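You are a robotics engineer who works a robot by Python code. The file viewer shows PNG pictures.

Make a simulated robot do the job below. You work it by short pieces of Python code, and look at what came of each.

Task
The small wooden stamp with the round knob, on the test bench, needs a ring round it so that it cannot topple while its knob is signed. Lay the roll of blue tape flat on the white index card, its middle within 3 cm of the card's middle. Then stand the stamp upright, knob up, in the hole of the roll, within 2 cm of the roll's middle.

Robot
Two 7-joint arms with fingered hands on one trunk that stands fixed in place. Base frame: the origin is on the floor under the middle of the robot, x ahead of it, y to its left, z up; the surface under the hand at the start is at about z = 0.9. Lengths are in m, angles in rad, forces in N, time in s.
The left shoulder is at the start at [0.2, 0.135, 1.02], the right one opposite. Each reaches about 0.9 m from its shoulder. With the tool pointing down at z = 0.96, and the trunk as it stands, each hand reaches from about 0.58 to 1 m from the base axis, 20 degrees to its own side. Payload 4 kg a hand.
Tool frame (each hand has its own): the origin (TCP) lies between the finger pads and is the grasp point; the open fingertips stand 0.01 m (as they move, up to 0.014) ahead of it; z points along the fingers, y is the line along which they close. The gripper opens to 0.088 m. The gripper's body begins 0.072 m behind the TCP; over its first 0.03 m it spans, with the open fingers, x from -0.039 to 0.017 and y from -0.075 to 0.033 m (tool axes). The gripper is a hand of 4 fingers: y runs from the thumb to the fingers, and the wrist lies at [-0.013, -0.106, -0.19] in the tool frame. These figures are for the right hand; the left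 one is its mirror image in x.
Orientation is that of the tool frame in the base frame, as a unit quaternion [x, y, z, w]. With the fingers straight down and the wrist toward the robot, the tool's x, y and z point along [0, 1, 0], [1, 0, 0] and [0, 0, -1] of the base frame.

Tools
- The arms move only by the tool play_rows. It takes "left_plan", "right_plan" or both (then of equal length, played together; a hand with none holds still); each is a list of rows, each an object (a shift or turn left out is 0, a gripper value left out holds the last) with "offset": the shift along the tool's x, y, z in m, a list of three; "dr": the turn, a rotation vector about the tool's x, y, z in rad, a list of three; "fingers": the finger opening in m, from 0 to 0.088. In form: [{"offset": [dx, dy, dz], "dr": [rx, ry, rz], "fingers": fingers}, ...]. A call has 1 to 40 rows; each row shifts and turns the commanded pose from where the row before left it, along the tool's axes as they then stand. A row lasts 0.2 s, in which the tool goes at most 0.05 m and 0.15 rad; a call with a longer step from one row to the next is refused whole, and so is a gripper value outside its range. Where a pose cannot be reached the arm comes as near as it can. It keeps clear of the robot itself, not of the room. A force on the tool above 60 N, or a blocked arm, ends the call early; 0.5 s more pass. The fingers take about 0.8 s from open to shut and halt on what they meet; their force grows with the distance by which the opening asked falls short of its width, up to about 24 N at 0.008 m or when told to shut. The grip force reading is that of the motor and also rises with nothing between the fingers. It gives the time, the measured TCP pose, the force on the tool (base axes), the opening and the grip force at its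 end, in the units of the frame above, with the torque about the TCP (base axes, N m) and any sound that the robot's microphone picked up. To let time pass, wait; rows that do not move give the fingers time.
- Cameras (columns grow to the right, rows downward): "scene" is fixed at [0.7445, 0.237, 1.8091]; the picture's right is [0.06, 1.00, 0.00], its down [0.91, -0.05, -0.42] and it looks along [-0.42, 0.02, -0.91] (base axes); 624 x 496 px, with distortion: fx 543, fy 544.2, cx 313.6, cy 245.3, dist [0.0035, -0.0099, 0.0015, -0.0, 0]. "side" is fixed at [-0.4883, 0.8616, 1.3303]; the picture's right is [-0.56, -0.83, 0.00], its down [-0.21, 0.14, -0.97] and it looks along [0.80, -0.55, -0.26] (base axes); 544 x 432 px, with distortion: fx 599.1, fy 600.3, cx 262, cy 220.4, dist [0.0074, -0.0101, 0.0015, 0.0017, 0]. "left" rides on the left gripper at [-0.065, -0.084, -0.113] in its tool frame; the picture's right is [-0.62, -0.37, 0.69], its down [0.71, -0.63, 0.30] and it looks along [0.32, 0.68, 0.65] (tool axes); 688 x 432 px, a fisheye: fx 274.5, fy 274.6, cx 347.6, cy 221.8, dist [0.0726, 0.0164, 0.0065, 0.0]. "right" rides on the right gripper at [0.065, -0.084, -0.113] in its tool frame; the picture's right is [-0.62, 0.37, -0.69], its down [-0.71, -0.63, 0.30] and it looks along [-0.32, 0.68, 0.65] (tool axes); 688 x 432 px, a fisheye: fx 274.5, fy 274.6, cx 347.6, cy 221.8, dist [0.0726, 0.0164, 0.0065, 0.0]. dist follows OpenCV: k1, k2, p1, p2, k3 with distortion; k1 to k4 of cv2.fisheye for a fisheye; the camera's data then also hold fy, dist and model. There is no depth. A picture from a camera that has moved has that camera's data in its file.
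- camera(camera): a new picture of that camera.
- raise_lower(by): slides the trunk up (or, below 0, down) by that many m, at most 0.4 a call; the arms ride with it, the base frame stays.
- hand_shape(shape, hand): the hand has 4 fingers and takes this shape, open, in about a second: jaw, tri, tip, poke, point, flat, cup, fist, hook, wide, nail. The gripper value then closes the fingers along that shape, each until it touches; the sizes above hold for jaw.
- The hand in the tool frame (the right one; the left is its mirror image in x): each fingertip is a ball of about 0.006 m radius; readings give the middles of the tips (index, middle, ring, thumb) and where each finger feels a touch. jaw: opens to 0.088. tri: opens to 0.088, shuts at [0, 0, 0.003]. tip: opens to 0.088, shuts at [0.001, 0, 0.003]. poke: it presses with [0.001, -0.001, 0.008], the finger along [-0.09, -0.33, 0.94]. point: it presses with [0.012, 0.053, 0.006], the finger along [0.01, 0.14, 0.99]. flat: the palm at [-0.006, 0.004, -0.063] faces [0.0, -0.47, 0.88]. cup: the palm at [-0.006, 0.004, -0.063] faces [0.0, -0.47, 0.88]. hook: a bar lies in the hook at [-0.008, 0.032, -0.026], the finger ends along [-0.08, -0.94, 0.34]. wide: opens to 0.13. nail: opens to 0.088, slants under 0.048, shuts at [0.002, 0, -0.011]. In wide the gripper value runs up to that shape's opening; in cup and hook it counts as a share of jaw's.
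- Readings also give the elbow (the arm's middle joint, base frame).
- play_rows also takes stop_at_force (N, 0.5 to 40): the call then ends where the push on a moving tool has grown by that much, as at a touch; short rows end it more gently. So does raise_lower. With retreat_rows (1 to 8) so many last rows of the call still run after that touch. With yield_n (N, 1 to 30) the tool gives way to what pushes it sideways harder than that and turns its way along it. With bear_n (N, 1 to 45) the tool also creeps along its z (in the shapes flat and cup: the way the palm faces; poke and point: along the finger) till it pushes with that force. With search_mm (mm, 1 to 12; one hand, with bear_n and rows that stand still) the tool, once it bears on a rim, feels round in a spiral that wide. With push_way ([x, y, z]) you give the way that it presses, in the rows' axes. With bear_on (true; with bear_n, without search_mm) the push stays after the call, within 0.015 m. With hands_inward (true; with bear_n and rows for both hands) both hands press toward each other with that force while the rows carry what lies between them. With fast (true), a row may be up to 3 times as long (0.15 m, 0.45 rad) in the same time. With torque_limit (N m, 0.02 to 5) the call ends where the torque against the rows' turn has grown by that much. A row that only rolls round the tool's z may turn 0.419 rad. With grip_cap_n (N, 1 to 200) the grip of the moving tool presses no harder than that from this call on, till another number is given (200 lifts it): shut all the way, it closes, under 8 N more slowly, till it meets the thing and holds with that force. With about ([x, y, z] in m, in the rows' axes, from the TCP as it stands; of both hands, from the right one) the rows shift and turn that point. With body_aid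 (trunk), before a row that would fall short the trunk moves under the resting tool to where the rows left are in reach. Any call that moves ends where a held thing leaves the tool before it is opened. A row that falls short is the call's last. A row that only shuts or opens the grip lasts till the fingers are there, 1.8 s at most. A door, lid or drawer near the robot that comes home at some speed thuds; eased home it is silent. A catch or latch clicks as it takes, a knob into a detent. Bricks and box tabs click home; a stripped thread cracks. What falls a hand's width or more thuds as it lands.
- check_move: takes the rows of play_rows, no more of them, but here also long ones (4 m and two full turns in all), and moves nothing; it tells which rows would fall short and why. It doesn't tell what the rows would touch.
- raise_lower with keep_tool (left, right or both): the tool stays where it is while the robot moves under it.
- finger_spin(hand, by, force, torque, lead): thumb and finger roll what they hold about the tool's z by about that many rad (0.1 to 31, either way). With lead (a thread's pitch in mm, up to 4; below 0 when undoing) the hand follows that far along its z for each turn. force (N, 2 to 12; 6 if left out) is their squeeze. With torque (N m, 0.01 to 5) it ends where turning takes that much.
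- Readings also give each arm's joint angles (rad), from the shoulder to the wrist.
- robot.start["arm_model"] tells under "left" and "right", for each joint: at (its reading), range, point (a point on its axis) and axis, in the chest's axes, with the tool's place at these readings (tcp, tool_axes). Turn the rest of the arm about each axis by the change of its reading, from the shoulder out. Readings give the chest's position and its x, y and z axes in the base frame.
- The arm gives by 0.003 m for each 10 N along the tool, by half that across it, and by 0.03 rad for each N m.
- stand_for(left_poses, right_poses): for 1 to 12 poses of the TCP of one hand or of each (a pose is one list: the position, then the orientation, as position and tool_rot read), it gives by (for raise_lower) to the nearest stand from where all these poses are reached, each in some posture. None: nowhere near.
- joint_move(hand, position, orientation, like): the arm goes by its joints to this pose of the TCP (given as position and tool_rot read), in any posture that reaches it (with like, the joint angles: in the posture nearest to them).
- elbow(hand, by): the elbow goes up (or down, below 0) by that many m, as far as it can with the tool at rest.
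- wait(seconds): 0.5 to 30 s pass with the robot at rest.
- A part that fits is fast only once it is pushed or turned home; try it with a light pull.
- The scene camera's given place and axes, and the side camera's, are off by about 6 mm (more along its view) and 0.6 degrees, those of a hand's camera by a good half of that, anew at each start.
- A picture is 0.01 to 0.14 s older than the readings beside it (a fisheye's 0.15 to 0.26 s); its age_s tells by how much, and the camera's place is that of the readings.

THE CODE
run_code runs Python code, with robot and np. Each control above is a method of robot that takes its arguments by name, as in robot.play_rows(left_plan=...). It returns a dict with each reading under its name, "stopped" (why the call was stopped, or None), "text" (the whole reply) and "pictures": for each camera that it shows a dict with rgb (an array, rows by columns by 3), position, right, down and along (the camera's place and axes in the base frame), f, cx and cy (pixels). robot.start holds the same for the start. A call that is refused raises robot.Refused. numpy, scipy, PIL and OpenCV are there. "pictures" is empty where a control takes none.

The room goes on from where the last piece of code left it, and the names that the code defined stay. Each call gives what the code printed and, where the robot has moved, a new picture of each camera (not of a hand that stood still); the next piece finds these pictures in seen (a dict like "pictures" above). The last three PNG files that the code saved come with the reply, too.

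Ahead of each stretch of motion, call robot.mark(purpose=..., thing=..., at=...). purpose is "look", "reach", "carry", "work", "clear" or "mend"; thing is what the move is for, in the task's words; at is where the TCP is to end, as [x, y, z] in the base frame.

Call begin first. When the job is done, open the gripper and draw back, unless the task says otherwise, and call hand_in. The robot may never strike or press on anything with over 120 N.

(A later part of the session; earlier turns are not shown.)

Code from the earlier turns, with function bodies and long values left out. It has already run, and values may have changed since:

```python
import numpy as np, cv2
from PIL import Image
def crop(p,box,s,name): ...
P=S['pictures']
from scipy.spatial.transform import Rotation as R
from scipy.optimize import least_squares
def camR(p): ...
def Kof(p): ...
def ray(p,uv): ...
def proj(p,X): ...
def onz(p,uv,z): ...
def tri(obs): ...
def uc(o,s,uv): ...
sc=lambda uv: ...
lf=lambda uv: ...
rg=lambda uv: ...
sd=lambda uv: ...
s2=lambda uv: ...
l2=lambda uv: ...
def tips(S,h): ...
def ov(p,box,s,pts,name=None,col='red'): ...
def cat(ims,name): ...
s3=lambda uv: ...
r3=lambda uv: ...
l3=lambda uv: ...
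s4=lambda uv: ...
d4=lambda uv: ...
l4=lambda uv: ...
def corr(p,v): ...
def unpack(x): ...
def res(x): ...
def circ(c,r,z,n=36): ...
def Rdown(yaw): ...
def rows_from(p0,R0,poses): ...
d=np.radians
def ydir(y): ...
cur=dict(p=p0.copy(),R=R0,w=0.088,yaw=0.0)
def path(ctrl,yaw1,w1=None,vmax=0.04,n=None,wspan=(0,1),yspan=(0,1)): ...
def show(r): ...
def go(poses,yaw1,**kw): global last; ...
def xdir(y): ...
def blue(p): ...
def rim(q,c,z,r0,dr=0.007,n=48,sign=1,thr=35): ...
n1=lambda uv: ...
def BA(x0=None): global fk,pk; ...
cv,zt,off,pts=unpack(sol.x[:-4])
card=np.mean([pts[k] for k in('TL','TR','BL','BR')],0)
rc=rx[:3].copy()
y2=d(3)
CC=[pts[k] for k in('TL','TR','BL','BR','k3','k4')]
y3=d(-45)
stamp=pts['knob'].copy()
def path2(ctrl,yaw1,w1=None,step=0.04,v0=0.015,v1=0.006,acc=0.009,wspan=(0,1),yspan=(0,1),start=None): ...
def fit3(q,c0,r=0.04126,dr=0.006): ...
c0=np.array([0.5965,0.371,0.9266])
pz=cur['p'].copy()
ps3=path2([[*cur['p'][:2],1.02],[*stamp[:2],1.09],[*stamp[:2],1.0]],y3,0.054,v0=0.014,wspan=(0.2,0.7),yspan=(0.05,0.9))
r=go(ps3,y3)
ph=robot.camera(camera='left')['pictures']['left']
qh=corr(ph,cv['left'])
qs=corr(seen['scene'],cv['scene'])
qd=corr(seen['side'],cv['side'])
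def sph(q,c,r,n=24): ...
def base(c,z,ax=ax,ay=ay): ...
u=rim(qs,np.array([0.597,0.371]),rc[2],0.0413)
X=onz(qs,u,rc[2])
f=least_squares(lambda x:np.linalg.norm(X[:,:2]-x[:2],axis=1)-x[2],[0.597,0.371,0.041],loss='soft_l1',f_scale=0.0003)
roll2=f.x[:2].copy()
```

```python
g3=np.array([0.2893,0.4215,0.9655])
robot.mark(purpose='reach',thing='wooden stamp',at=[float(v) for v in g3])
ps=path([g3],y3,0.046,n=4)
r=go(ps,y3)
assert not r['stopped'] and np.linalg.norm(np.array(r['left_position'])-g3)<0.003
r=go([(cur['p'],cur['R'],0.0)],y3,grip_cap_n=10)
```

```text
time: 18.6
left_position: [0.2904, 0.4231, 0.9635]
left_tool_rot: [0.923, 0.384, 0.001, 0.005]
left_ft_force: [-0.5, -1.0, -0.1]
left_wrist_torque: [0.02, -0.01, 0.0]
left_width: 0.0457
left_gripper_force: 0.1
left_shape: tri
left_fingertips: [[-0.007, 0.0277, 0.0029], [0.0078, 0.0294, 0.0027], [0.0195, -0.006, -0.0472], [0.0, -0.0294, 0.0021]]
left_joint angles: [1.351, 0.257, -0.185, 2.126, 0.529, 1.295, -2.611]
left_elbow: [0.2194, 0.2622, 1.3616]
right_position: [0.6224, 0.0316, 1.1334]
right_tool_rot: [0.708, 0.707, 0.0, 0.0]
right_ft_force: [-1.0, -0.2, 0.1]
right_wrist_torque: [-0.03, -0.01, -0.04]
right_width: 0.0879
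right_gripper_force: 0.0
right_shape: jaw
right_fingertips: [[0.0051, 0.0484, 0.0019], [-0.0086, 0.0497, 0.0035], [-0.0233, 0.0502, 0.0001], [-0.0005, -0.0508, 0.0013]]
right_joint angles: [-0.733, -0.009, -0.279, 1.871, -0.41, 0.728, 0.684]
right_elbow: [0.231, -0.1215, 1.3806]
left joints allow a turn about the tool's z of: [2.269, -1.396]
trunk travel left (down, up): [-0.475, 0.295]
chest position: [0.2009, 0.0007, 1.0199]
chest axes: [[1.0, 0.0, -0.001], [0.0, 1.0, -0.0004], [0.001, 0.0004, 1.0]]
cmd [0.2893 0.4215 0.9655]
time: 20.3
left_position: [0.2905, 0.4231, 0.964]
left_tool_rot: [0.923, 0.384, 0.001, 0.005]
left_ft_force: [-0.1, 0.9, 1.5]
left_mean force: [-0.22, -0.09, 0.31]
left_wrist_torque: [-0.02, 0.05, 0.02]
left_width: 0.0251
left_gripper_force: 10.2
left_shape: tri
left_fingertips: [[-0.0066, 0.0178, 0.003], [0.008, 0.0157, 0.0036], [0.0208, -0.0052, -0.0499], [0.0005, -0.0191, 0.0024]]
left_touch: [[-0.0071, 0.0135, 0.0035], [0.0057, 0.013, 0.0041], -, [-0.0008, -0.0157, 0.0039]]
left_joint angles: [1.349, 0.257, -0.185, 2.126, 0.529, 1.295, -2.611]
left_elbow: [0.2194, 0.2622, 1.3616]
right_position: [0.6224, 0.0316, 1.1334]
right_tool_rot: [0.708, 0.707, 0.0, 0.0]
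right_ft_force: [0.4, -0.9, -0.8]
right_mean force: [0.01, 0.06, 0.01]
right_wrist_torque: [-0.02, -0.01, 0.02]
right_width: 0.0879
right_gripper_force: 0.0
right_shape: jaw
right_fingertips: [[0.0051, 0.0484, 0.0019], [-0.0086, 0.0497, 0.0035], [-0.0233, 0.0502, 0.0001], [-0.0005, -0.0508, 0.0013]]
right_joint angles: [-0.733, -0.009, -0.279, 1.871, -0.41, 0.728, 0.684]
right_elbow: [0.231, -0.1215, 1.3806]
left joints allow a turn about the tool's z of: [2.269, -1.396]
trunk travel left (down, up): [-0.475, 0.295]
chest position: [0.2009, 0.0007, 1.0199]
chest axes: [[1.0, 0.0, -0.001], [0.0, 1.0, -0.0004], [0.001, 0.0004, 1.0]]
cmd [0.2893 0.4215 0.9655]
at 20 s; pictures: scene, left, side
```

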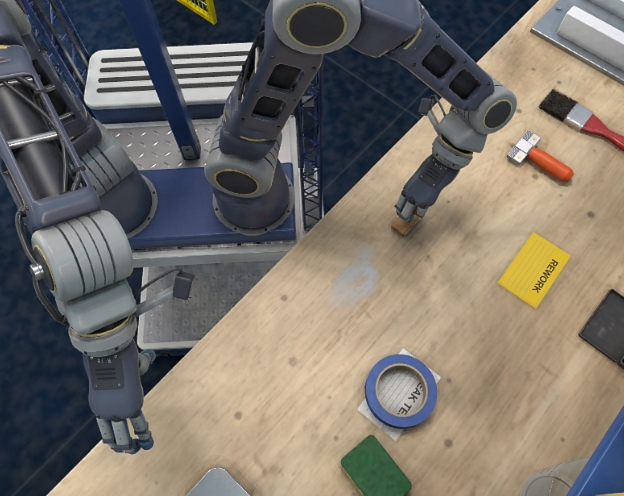

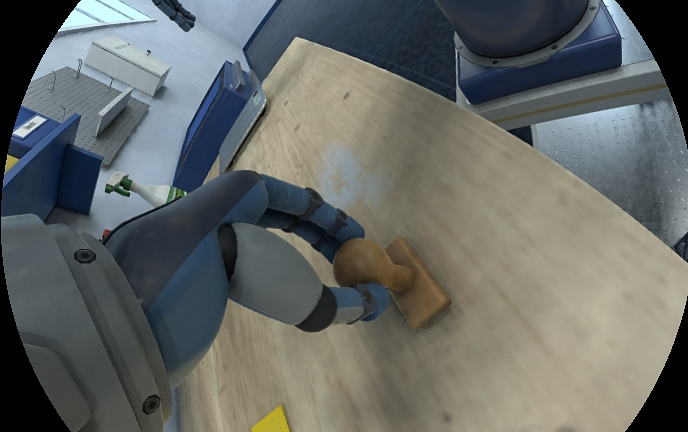

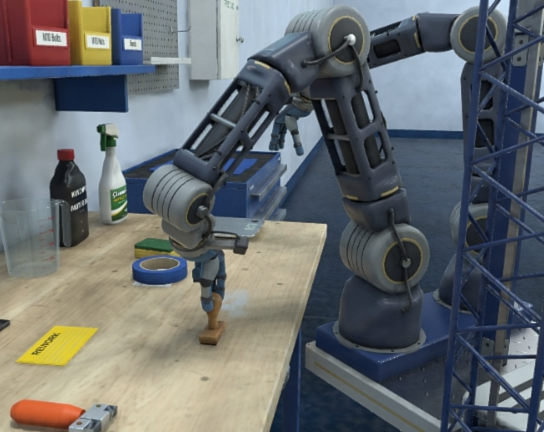

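```python
ph=robot.camera(camera='left')['pictures']['left'];qh=corr(ph,cv['left'])
ph_grip=ph;S_grip=last
ov(qh,(320,215,470,345),7,np.r_[sph(qh,stamp,0.0152),base(stamp,0.9175),base(stamp,zt+0.002)],'a.png')
Rm=R.from_quat(last['left_tool_rot']);pm=np.array(last['left_position'])
st_t=Rm.inv().apply(np.r_[stamp[:2],zt]-pm);print('stamp foot in tool',st_t)
hole=np.array([0.597,0.3712,zt])
y4=y3
g4=hole-Rdown(y4).apply(st_t);print(g4)
ps=path2([[*cur['p'][:2],1.03],[*g4[:2],1.06],[*g4[:2],1.002]],y4,step=0.034,v0=0.007,v1=0.005,acc=0.008)
print(np.array([q[0] for q in ps]).round(3))
ck=robot.check_move(left_plan=rows_from(cur['p'],cur['R'],ps+[(g4,Rdown(y4))]))['text'];print(ck)
assert 'every row' in ck
robot.mark(purpose='carry',thing='wooden stamp',at=[float(v) for v in g4])
r=go(ps,y4)
```

```text
stamp foot in tool [-0.00118841 -0.0003481   0.06105159]
[0.59808648 0.37179419 0.96400207]
[[0.29  0.421 0.972]
 [0.299 0.42  0.985]
 [0.317 0.417 0.997]
 [0.345 0.412 1.009]
 [0.377 0.407 1.018]
 [0.41  0.402 1.025]
 [0.443 0.397 1.03 ]
 [0.476 0.391 1.032]
 [0.51  0.386 1.033]
 [0.543 0.381 1.031]
 [0.571 0.376 1.025]
 [0.589 0.373 1.017]
 [0.597 0.372 1.007]
 [0.598 0.372 1.002]]
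every row is in reach
left fingertips at the last pose, as now bent (base frame): [[0.606, 0.354, 0.962], [0.616, 0.366, 0.962], [0.609, 0.391, 1.015], [0.585, 0.386, 0.962]]
time: 23.6
left_position: [0.5978, 0.3726, 1.0026]
left_tool_rot: [0.924, 0.383, 0.001, 0.004]
left_ft_force: [0.4, -0.4, -0.5]
left_wrist_torque: [-0.03, -0.02, 0.01]
left_width: 0.0234
left_gripper_force: 9.8
left_shape: tri
left_fingertips: [[-0.0072, 0.0167, 0.0034], [0.0081, 0.0163, 0.0035], [0.0208, -0.0031, -0.0551], [-0.0005, -0.0204, 0.0019]]
left_touch: [[-0.007, 0.0134, 0.0039], [0.0052, 0.0118, 0.0042], -, [-0.0007, -0.0168, 0.0029]]
left_joint angles: [0.846, 0.396, 0.096, 1.758, 0.712, 1.091, -1.916]
left_elbow: [0.319, 0.2603, 1.3384]
right_position: [0.6224, 0.0315, 1.1335]
right_tool_rot: [0.708, 0.707, 0.0, 0.0]
right_ft_force: [0.4, -0.3, 0.4]
right_wrist_torque: [0.0, 0.02, -0.03]
right_width: 0.0879
right_gripper_force: 0.0
right_shape: jaw
right_fingertips: [[0.0051, 0.0484, 0.0019], [-0.0086, 0.0497, 0.0035], [-0.0233, 0.0502, 0.0001], [-0.0005, -0.0508, 0.0013]]
right_joint angles: [-0.733, -0.01, -0.279, 1.871, -0.412, 0.73, 0.684]
right_elbow: [0.231, -0.1215, 1.3806]
left joints allow a turn about the tool's z of: [2.269, -1.047]
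trunk travel left (down, up): [-0.475, 0.295]
chest position: [0.2012, 0.0007, 1.0198]
chest axes: [[1.0, -0.0001, -0.0013], [0.0001, 1.0, -0.0004], [0.0013, 0.0004, 1.0]]
cmd [0.5981 0.3718 1.002 ]
at 24 s; pictures: scene, left, side, a.png
```

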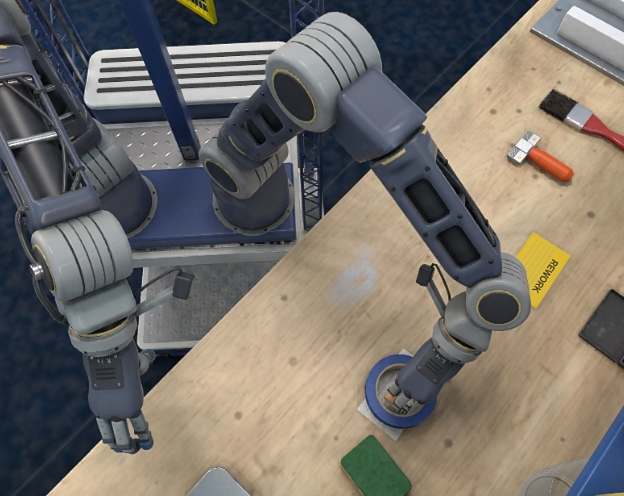

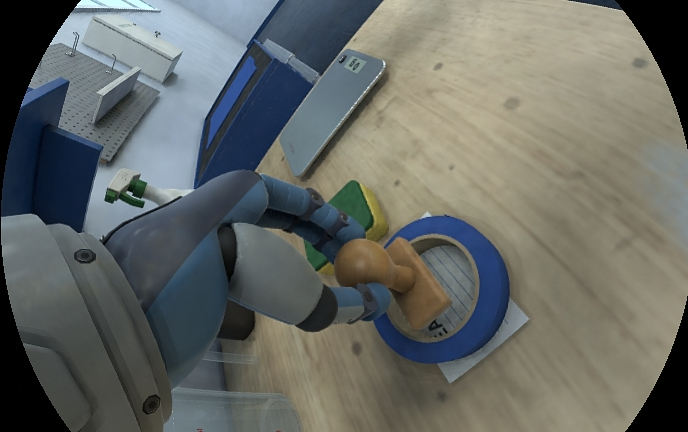

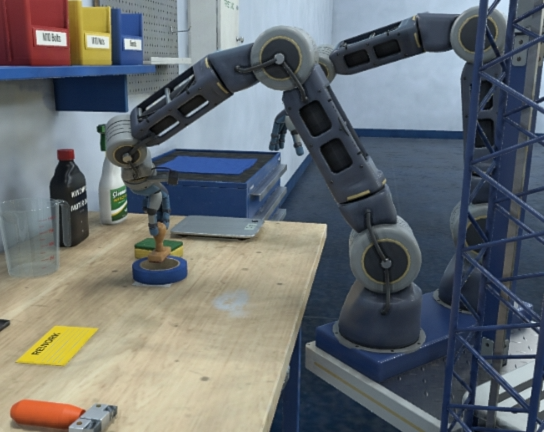

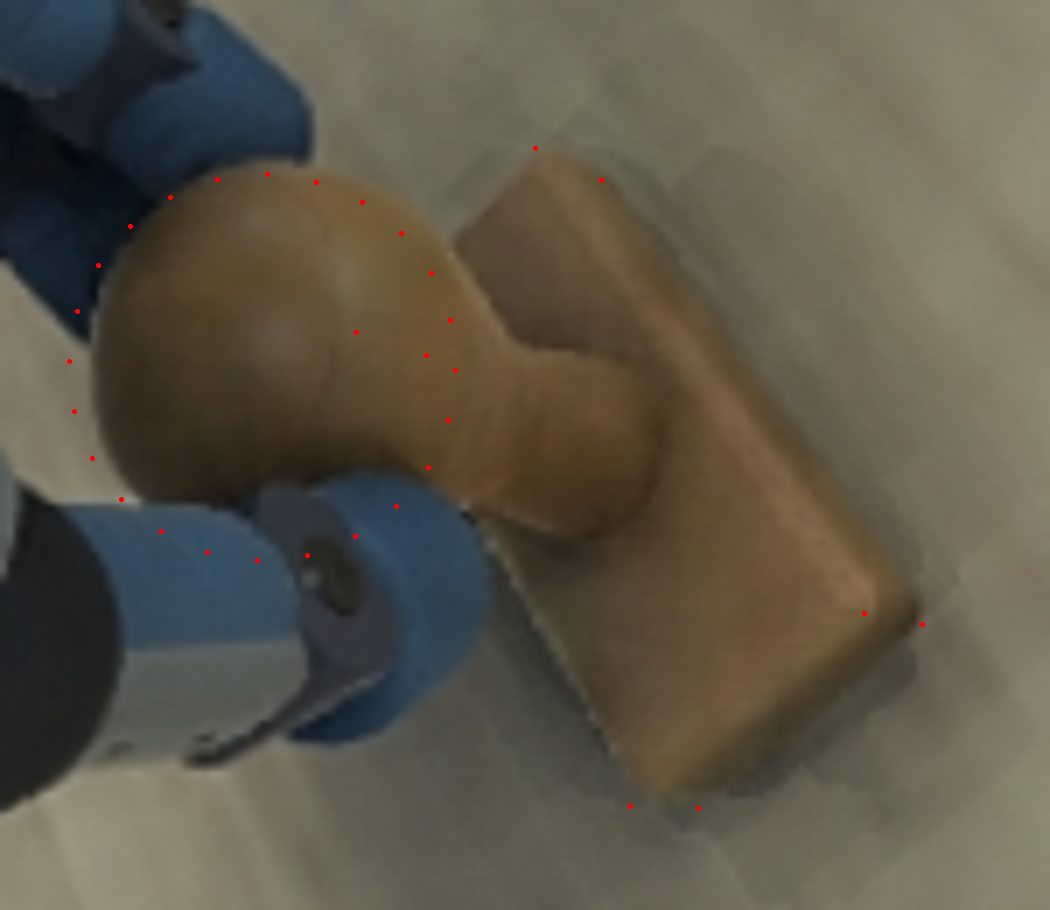

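```python
ph=robot.camera(camera='left')['pictures']['left'];qh=corr(ph,cv['left'])
qs=corr(seen['scene'],cv['scene']);qd=corr(seen['side'],cv['side'])
print(fit3(qh,np.array([0.597,0.371,0.927]),dr=0.005))
u=rim(qh,hole,0.9272,0.0413,dr=0.005,n=72);X=onz(qh,u,0.9272)
f=least_squares(lambda x:np.linalg.norm(X[:,:2]-x[:2],axis=1)-x[2],[0.597,0.371,0.041],loss='cauchy',f_scale=0.0003);print(len(u),f.x.round(4))
Rm=R.from_quat(last['left_tool_rot']);pm=np.array(last['left_position'])
foot=pm+Rm.apply(st_t);print('foot',foot)
B=np.r_[base(foot,foot[2]+0.0146),base(foot,foot[2]+0.002)]
ov(qh,(320,205,530,375),5,np.r_[B,circ(hole,0.0413,0.9272)],'a.png')
ov(qd,(120,205,200,295),10,np.r_[B,circ(hole,0.038,0.9272)],'b.png')
ov(qs,(355,345,445,440),9,np.r_[B,circ(hole,0.038,0.9272)],'c.png')
```

```text
(array([ 0.596 ,  0.3708,  0.9268, -0.0071,  0.0093]), 54, np.float64(0.00037521024670171543))
55 [0.5957 0.3707 0.0412]
foot [0.59701356 0.37160094 0.94154909]
at 24 s; pictures: a.png, b.png, c.png
```

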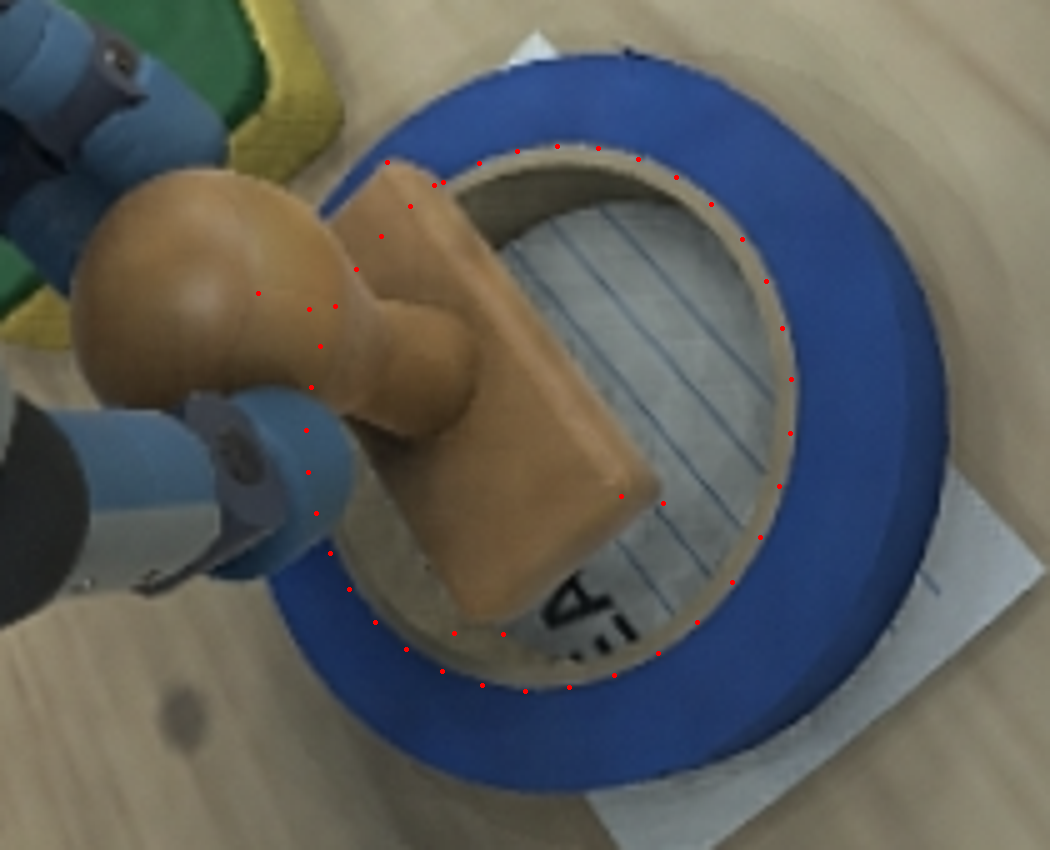

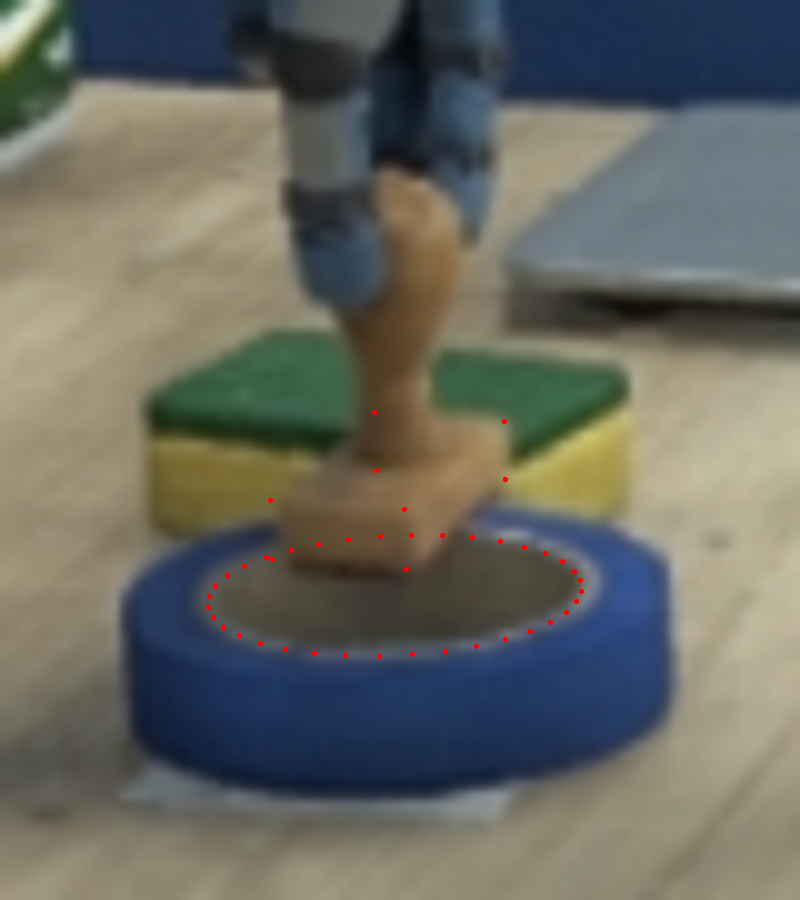

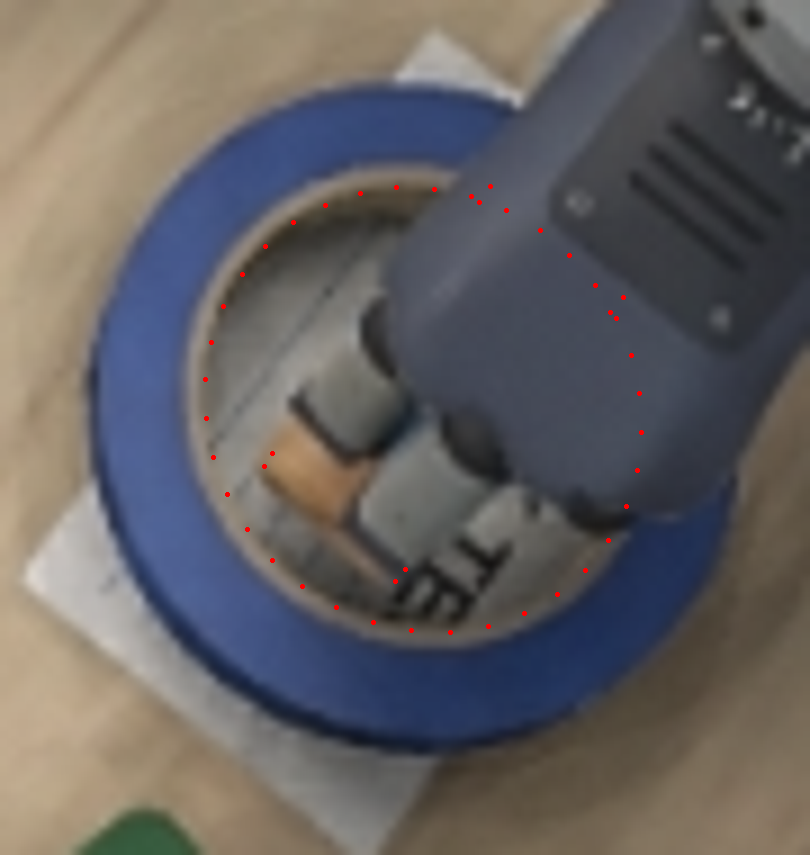

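```python
tg=cur['p']+[-0.0003,-0.0003,0];tg[2]=0.9615
robot.mark(purpose='carry',thing='wooden stamp',at=[float(tg[0]),float(tg[1]),0.9645])
ps=[(cur['p']+(tg-cur['p'])*k/8,cur['R']) for k in range(1,9)]
r=go(ps,y4,stop_at_force=3)
ph=robot.camera(camera='left')['pictures']['left'];qh=corr(ph,cv['left'])
print(fit3(qh,np.array([0.596,0.371,0.927]),dr=0.005))
ov(qh,(300,180,540,400),5,[],'a.png')
```

```text
time: 25.9
left_position: [0.5984, 0.3727, 0.9668]
left_tool_rot: [0.923, 0.384, 0.0, 0.005]
left_ft_force: [0.2, 0.1, -0.2]
left_wrist_torque: [-0.01, 0.03, -0.01]
left_width: 0.0234
left_gripper_force: 9.6
left_shape: tri
left_fingertips: [[-0.0072, 0.0167, 0.0034], [0.0081, 0.0163, 0.0035], [0.0208, -0.0031, -0.0551], [-0.0005, -0.0204, 0.0019]]
left_touch: [[-0.0074, 0.0141, 0.0042], [0.0058, 0.0122, 0.0039], -, [-0.0002, -0.0162, 0.0036]]
left_joint angles: [0.885, 0.449, 0.143, 1.803, 0.723, 1.007, -1.972]
left_elbow: [0.3229, 0.2778, 1.3272]
right_position: [0.6225, 0.0315, 1.1334]
right_tool_rot: [0.708, 0.707, -0.001, 0.0]
right_ft_force: [0.5, 0.5, -0.3]
right_wrist_torque: [0.01, -0.06, -0.01]
right_width: 0.0879
right_gripper_force: 0.1
right_shape: jaw
right_fingertips: [[0.0051, 0.0484, 0.0019], [-0.0086, 0.0497, 0.0035], [-0.0233, 0.0502, 0.0001], [-0.0005, -0.0508, 0.0013]]
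right_joint angles: [-0.733, -0.01, -0.279, 1.871, -0.412, 0.73, 0.684]
right_elbow: [0.231, -0.1215, 1.3806]
left joints allow a turn about the tool's z of: [2.443, -1.222]
trunk travel left (down, up): [-0.474, 0.296]
chest position: [0.2019, -0.0003, 1.0179]
chest axes: [[1.0, 0.0, -0.0013], [0.0, 1.0, -0.0004], [0.0013, 0.0004, 1.0]]
stopped in row 8 (left hand): the force on the tool changed by as much as was asked; the commanded pose now lies on the row's line, as far along as the tool got
cmd [0.5984 0.3727 0.9668]
(array([ 5.963e-01,  3.701e-01,  9.269e-01, -2.300e-03,  5.000e-04]), 53, np.float64(0.00022329507523934783))
at 26 s; pictures: scene, left, side, a.png
```

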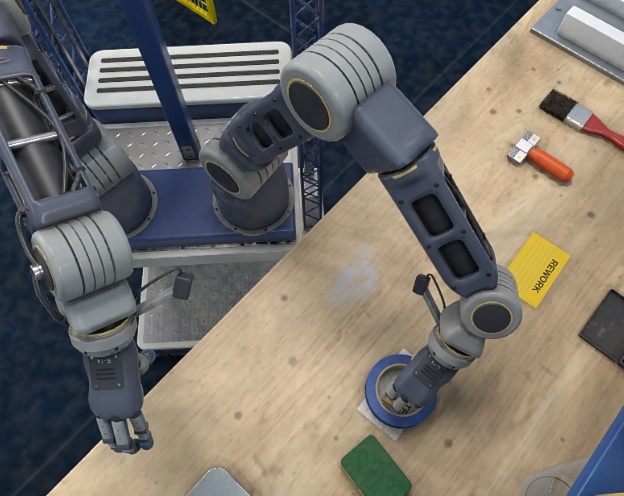

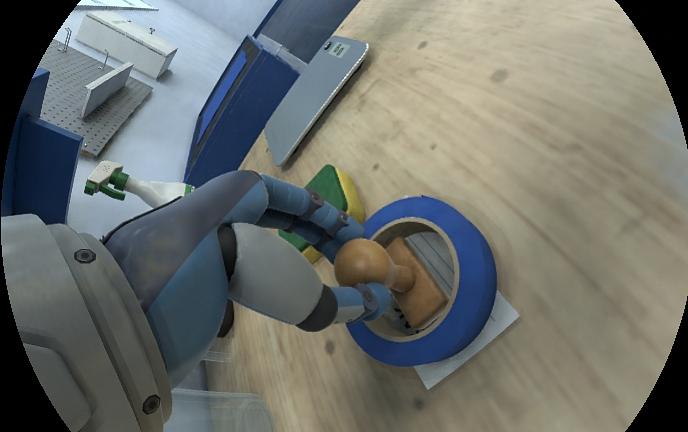

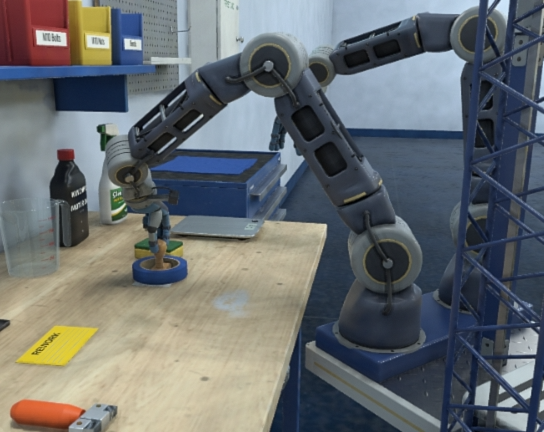

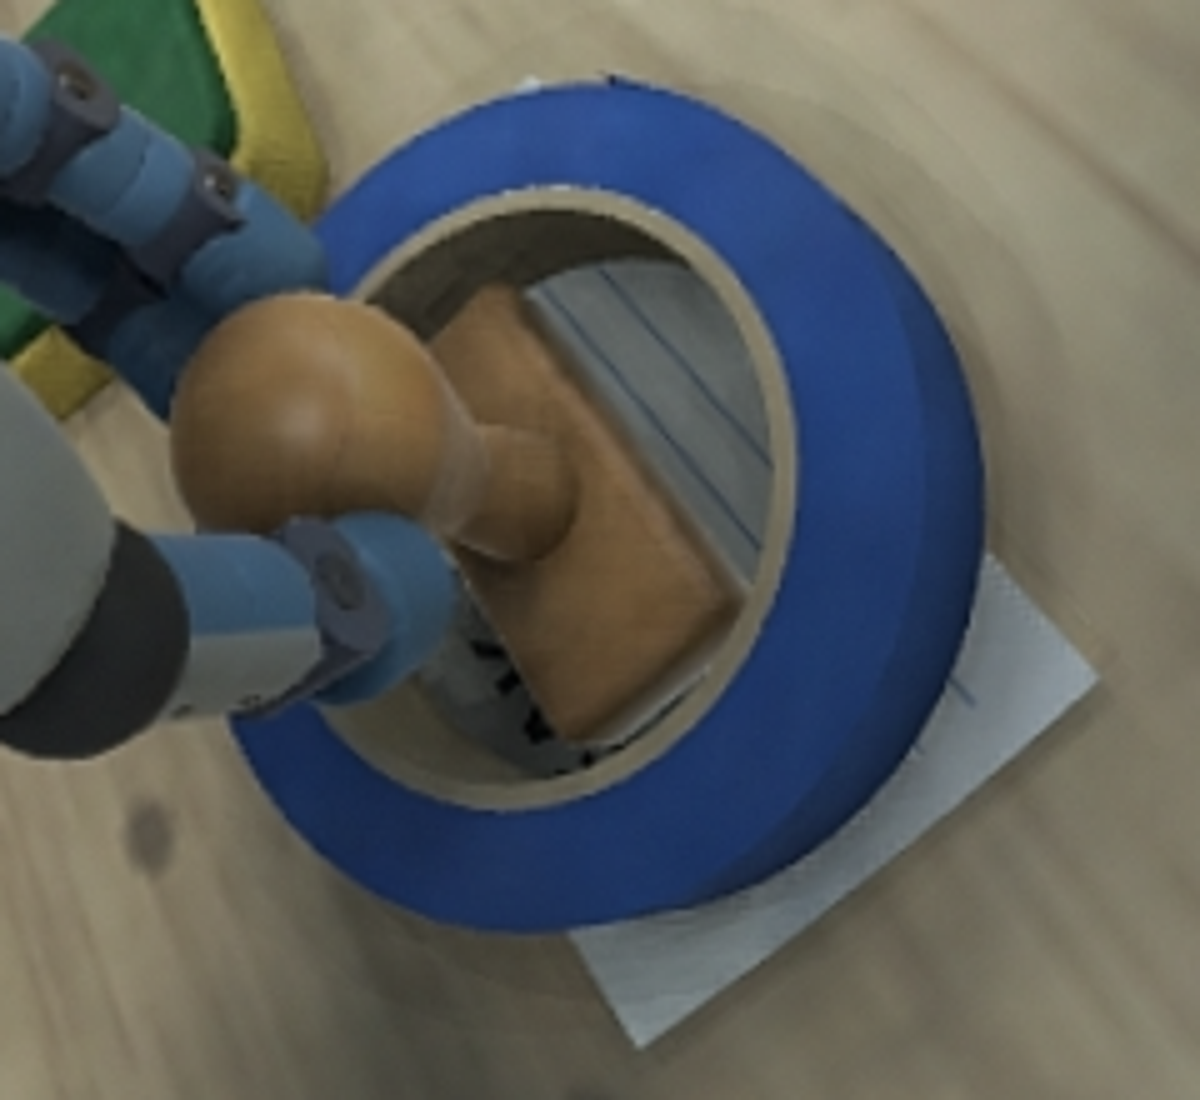

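```python
pz=cur['p'].copy();end=np.array([0.535,0.435,1.10])
robot.mark(purpose='clear',thing='wooden stamp',at=[float(v) for v in end])
cur['w']=0.056
ps=[(pz,cur['R'],0.056),(pz+[0,0,0.008],cur['R'],None),(pz+[0,0,0.024],cur['R'],None)]
ps+=path2([[*pz[:2],1.07],end],y4,0.07,step=0.035,v0=0.022,v1=0.007,start=ps[-1][0],wspan=(0.2,0.9))
r=go(ps,y4)
```

```text
time: 29.1
left_position: [0.5362, 0.4351, 1.0994]
left_tool_rot: [0.925, 0.379, -0.001, -0.001]
left_ft_force: [-0.4, -0.5, -0.4]
left_wrist_torque: [0.02, 0.01, -0.01]
left_width: 0.0705
left_gripper_force: 0.0
left_shape: tri
left_fingertips: [[-0.0076, 0.0409, 0.0042], [0.0069, 0.0402, 0.0032], [0.0216, -0.0063, -0.0461], [-0.0001, -0.0412, 0.003]]
left_joint angles: [1.007, 0.328, 0.065, 1.541, 0.62, 1.428, -1.876]
left_elbow: [0.2843, 0.2637, 1.3481]
right_position: [0.6225, 0.0316, 1.1335]
right_tool_rot: [0.708, 0.707, 0.0, 0.0]
right_ft_force: [0.3, -0.8, 0.4]
right_wrist_torque: [0.03, -0.03, 0.01]
right_width: 0.0879
right_gripper_force: 0.1
right_shape: jaw
right_fingertips: [[0.0051, 0.0484, 0.0019], [-0.0086, 0.0497, 0.0035], [-0.0233, 0.0502, 0.0001], [-0.0005, -0.0508, 0.0013]]
right_joint angles: [-0.733, -0.01, -0.279, 1.869, -0.41, 0.73, 0.684]
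right_elbow: [0.231, -0.1215, 1.3806]
left joints allow a turn about the tool's z of: [1.222, -1.396]
trunk travel left (down, up): [-0.474, 0.296]
chest position: [0.2018, -0.0003, 1.0179]
chest axes: [[1.0, 0.0, -0.0012], [0.0, 1.0, -0.0004], [0.0012, 0.0004, 1.0]]
cmd [0.535 0.435 1.1  ]
at 29 s; pictures: scene, left, side
```

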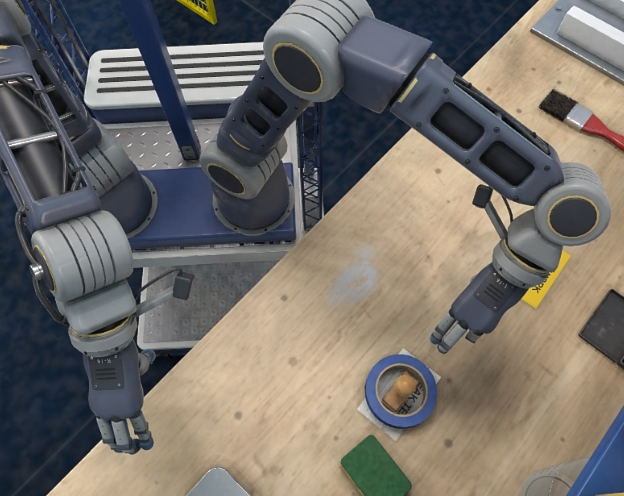

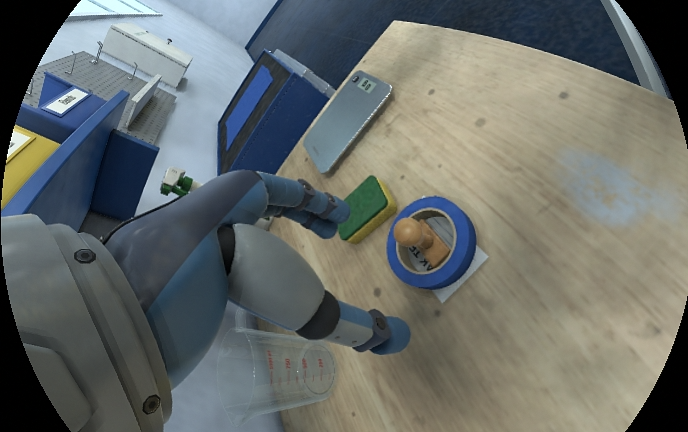

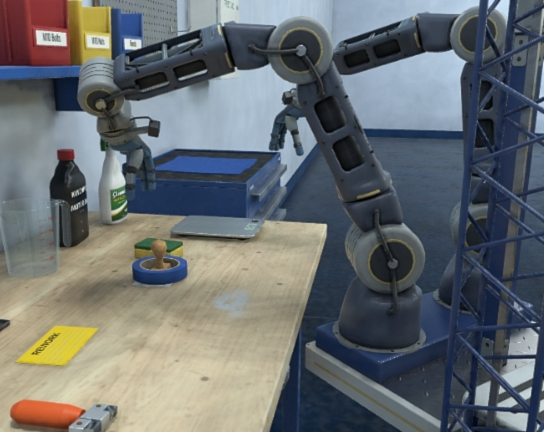

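```python
qh=corr(robot.camera(camera='left')['pictures']['left'],cv['left'])
qs=corr(robot.camera(camera='scene')['pictures']['scene'],cv['scene']);qd=corr(robot.camera(camera='side')['pictures']['side'],cv['side'])
u=rim(qs,hole,0.927,0.0413,dr=0.005);X=onz(qs,u,0.927)
f=least_squares(lambda x:np.linalg.norm(X[:,:2]-x[:2],axis=1)-x[2],[0.597,0.371,0.041],loss='cauchy',f_scale=0.0003);rf=f.x[:2]
print('roll',rf,'to card',np.linalg.norm(rf-card[:2]))
kc=np.r_[rf,0.964]
ov(qs,(345,335,455,450),8,np.r_[CC[:4],sph(qs,kc,0.0152)],'a.png')
cat([ov(qd,(120,220,200,295),8,sph(qd,kc,0.0152)),ov(qh,(375,185,500,310),5,sph(qh,kc,0.0152))],'b.png')
cat([Image.fromarray(P['scene']['rgb']),Image.fromarray(qs['rgb'])],'c.png')
```

```text
roll [0.59615604 0.37049742] to card 0.0014435597876269358
at 29 s; pictures: a.png, b.png, c.png
```

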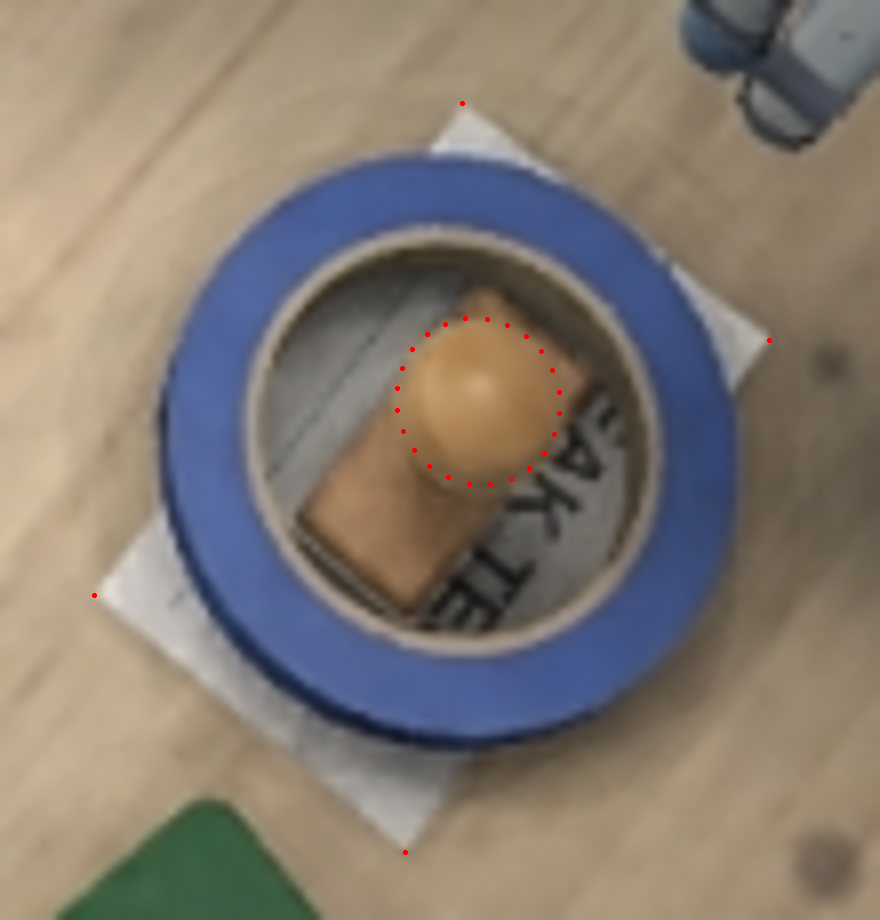

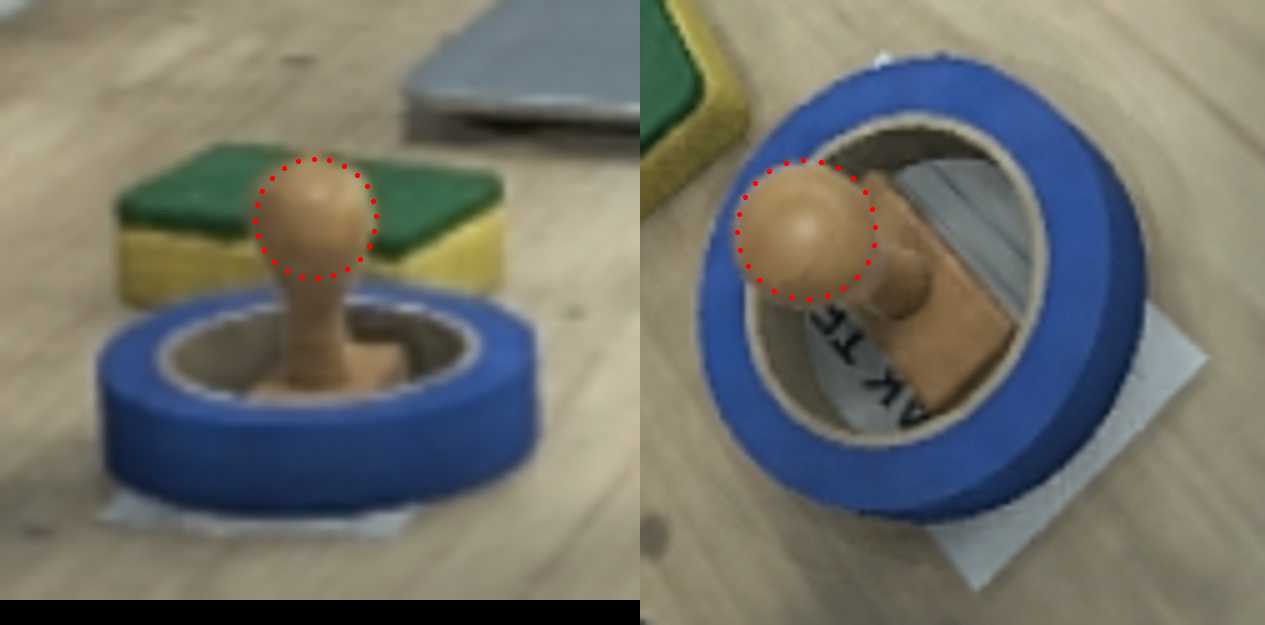

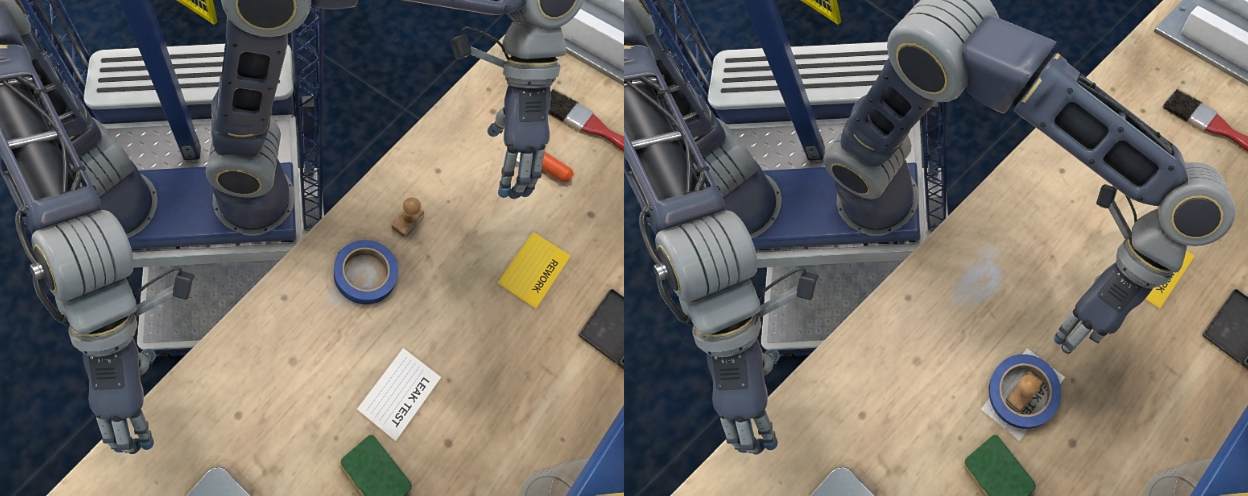

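Request:
hand_in()

```text
Handed in.
```

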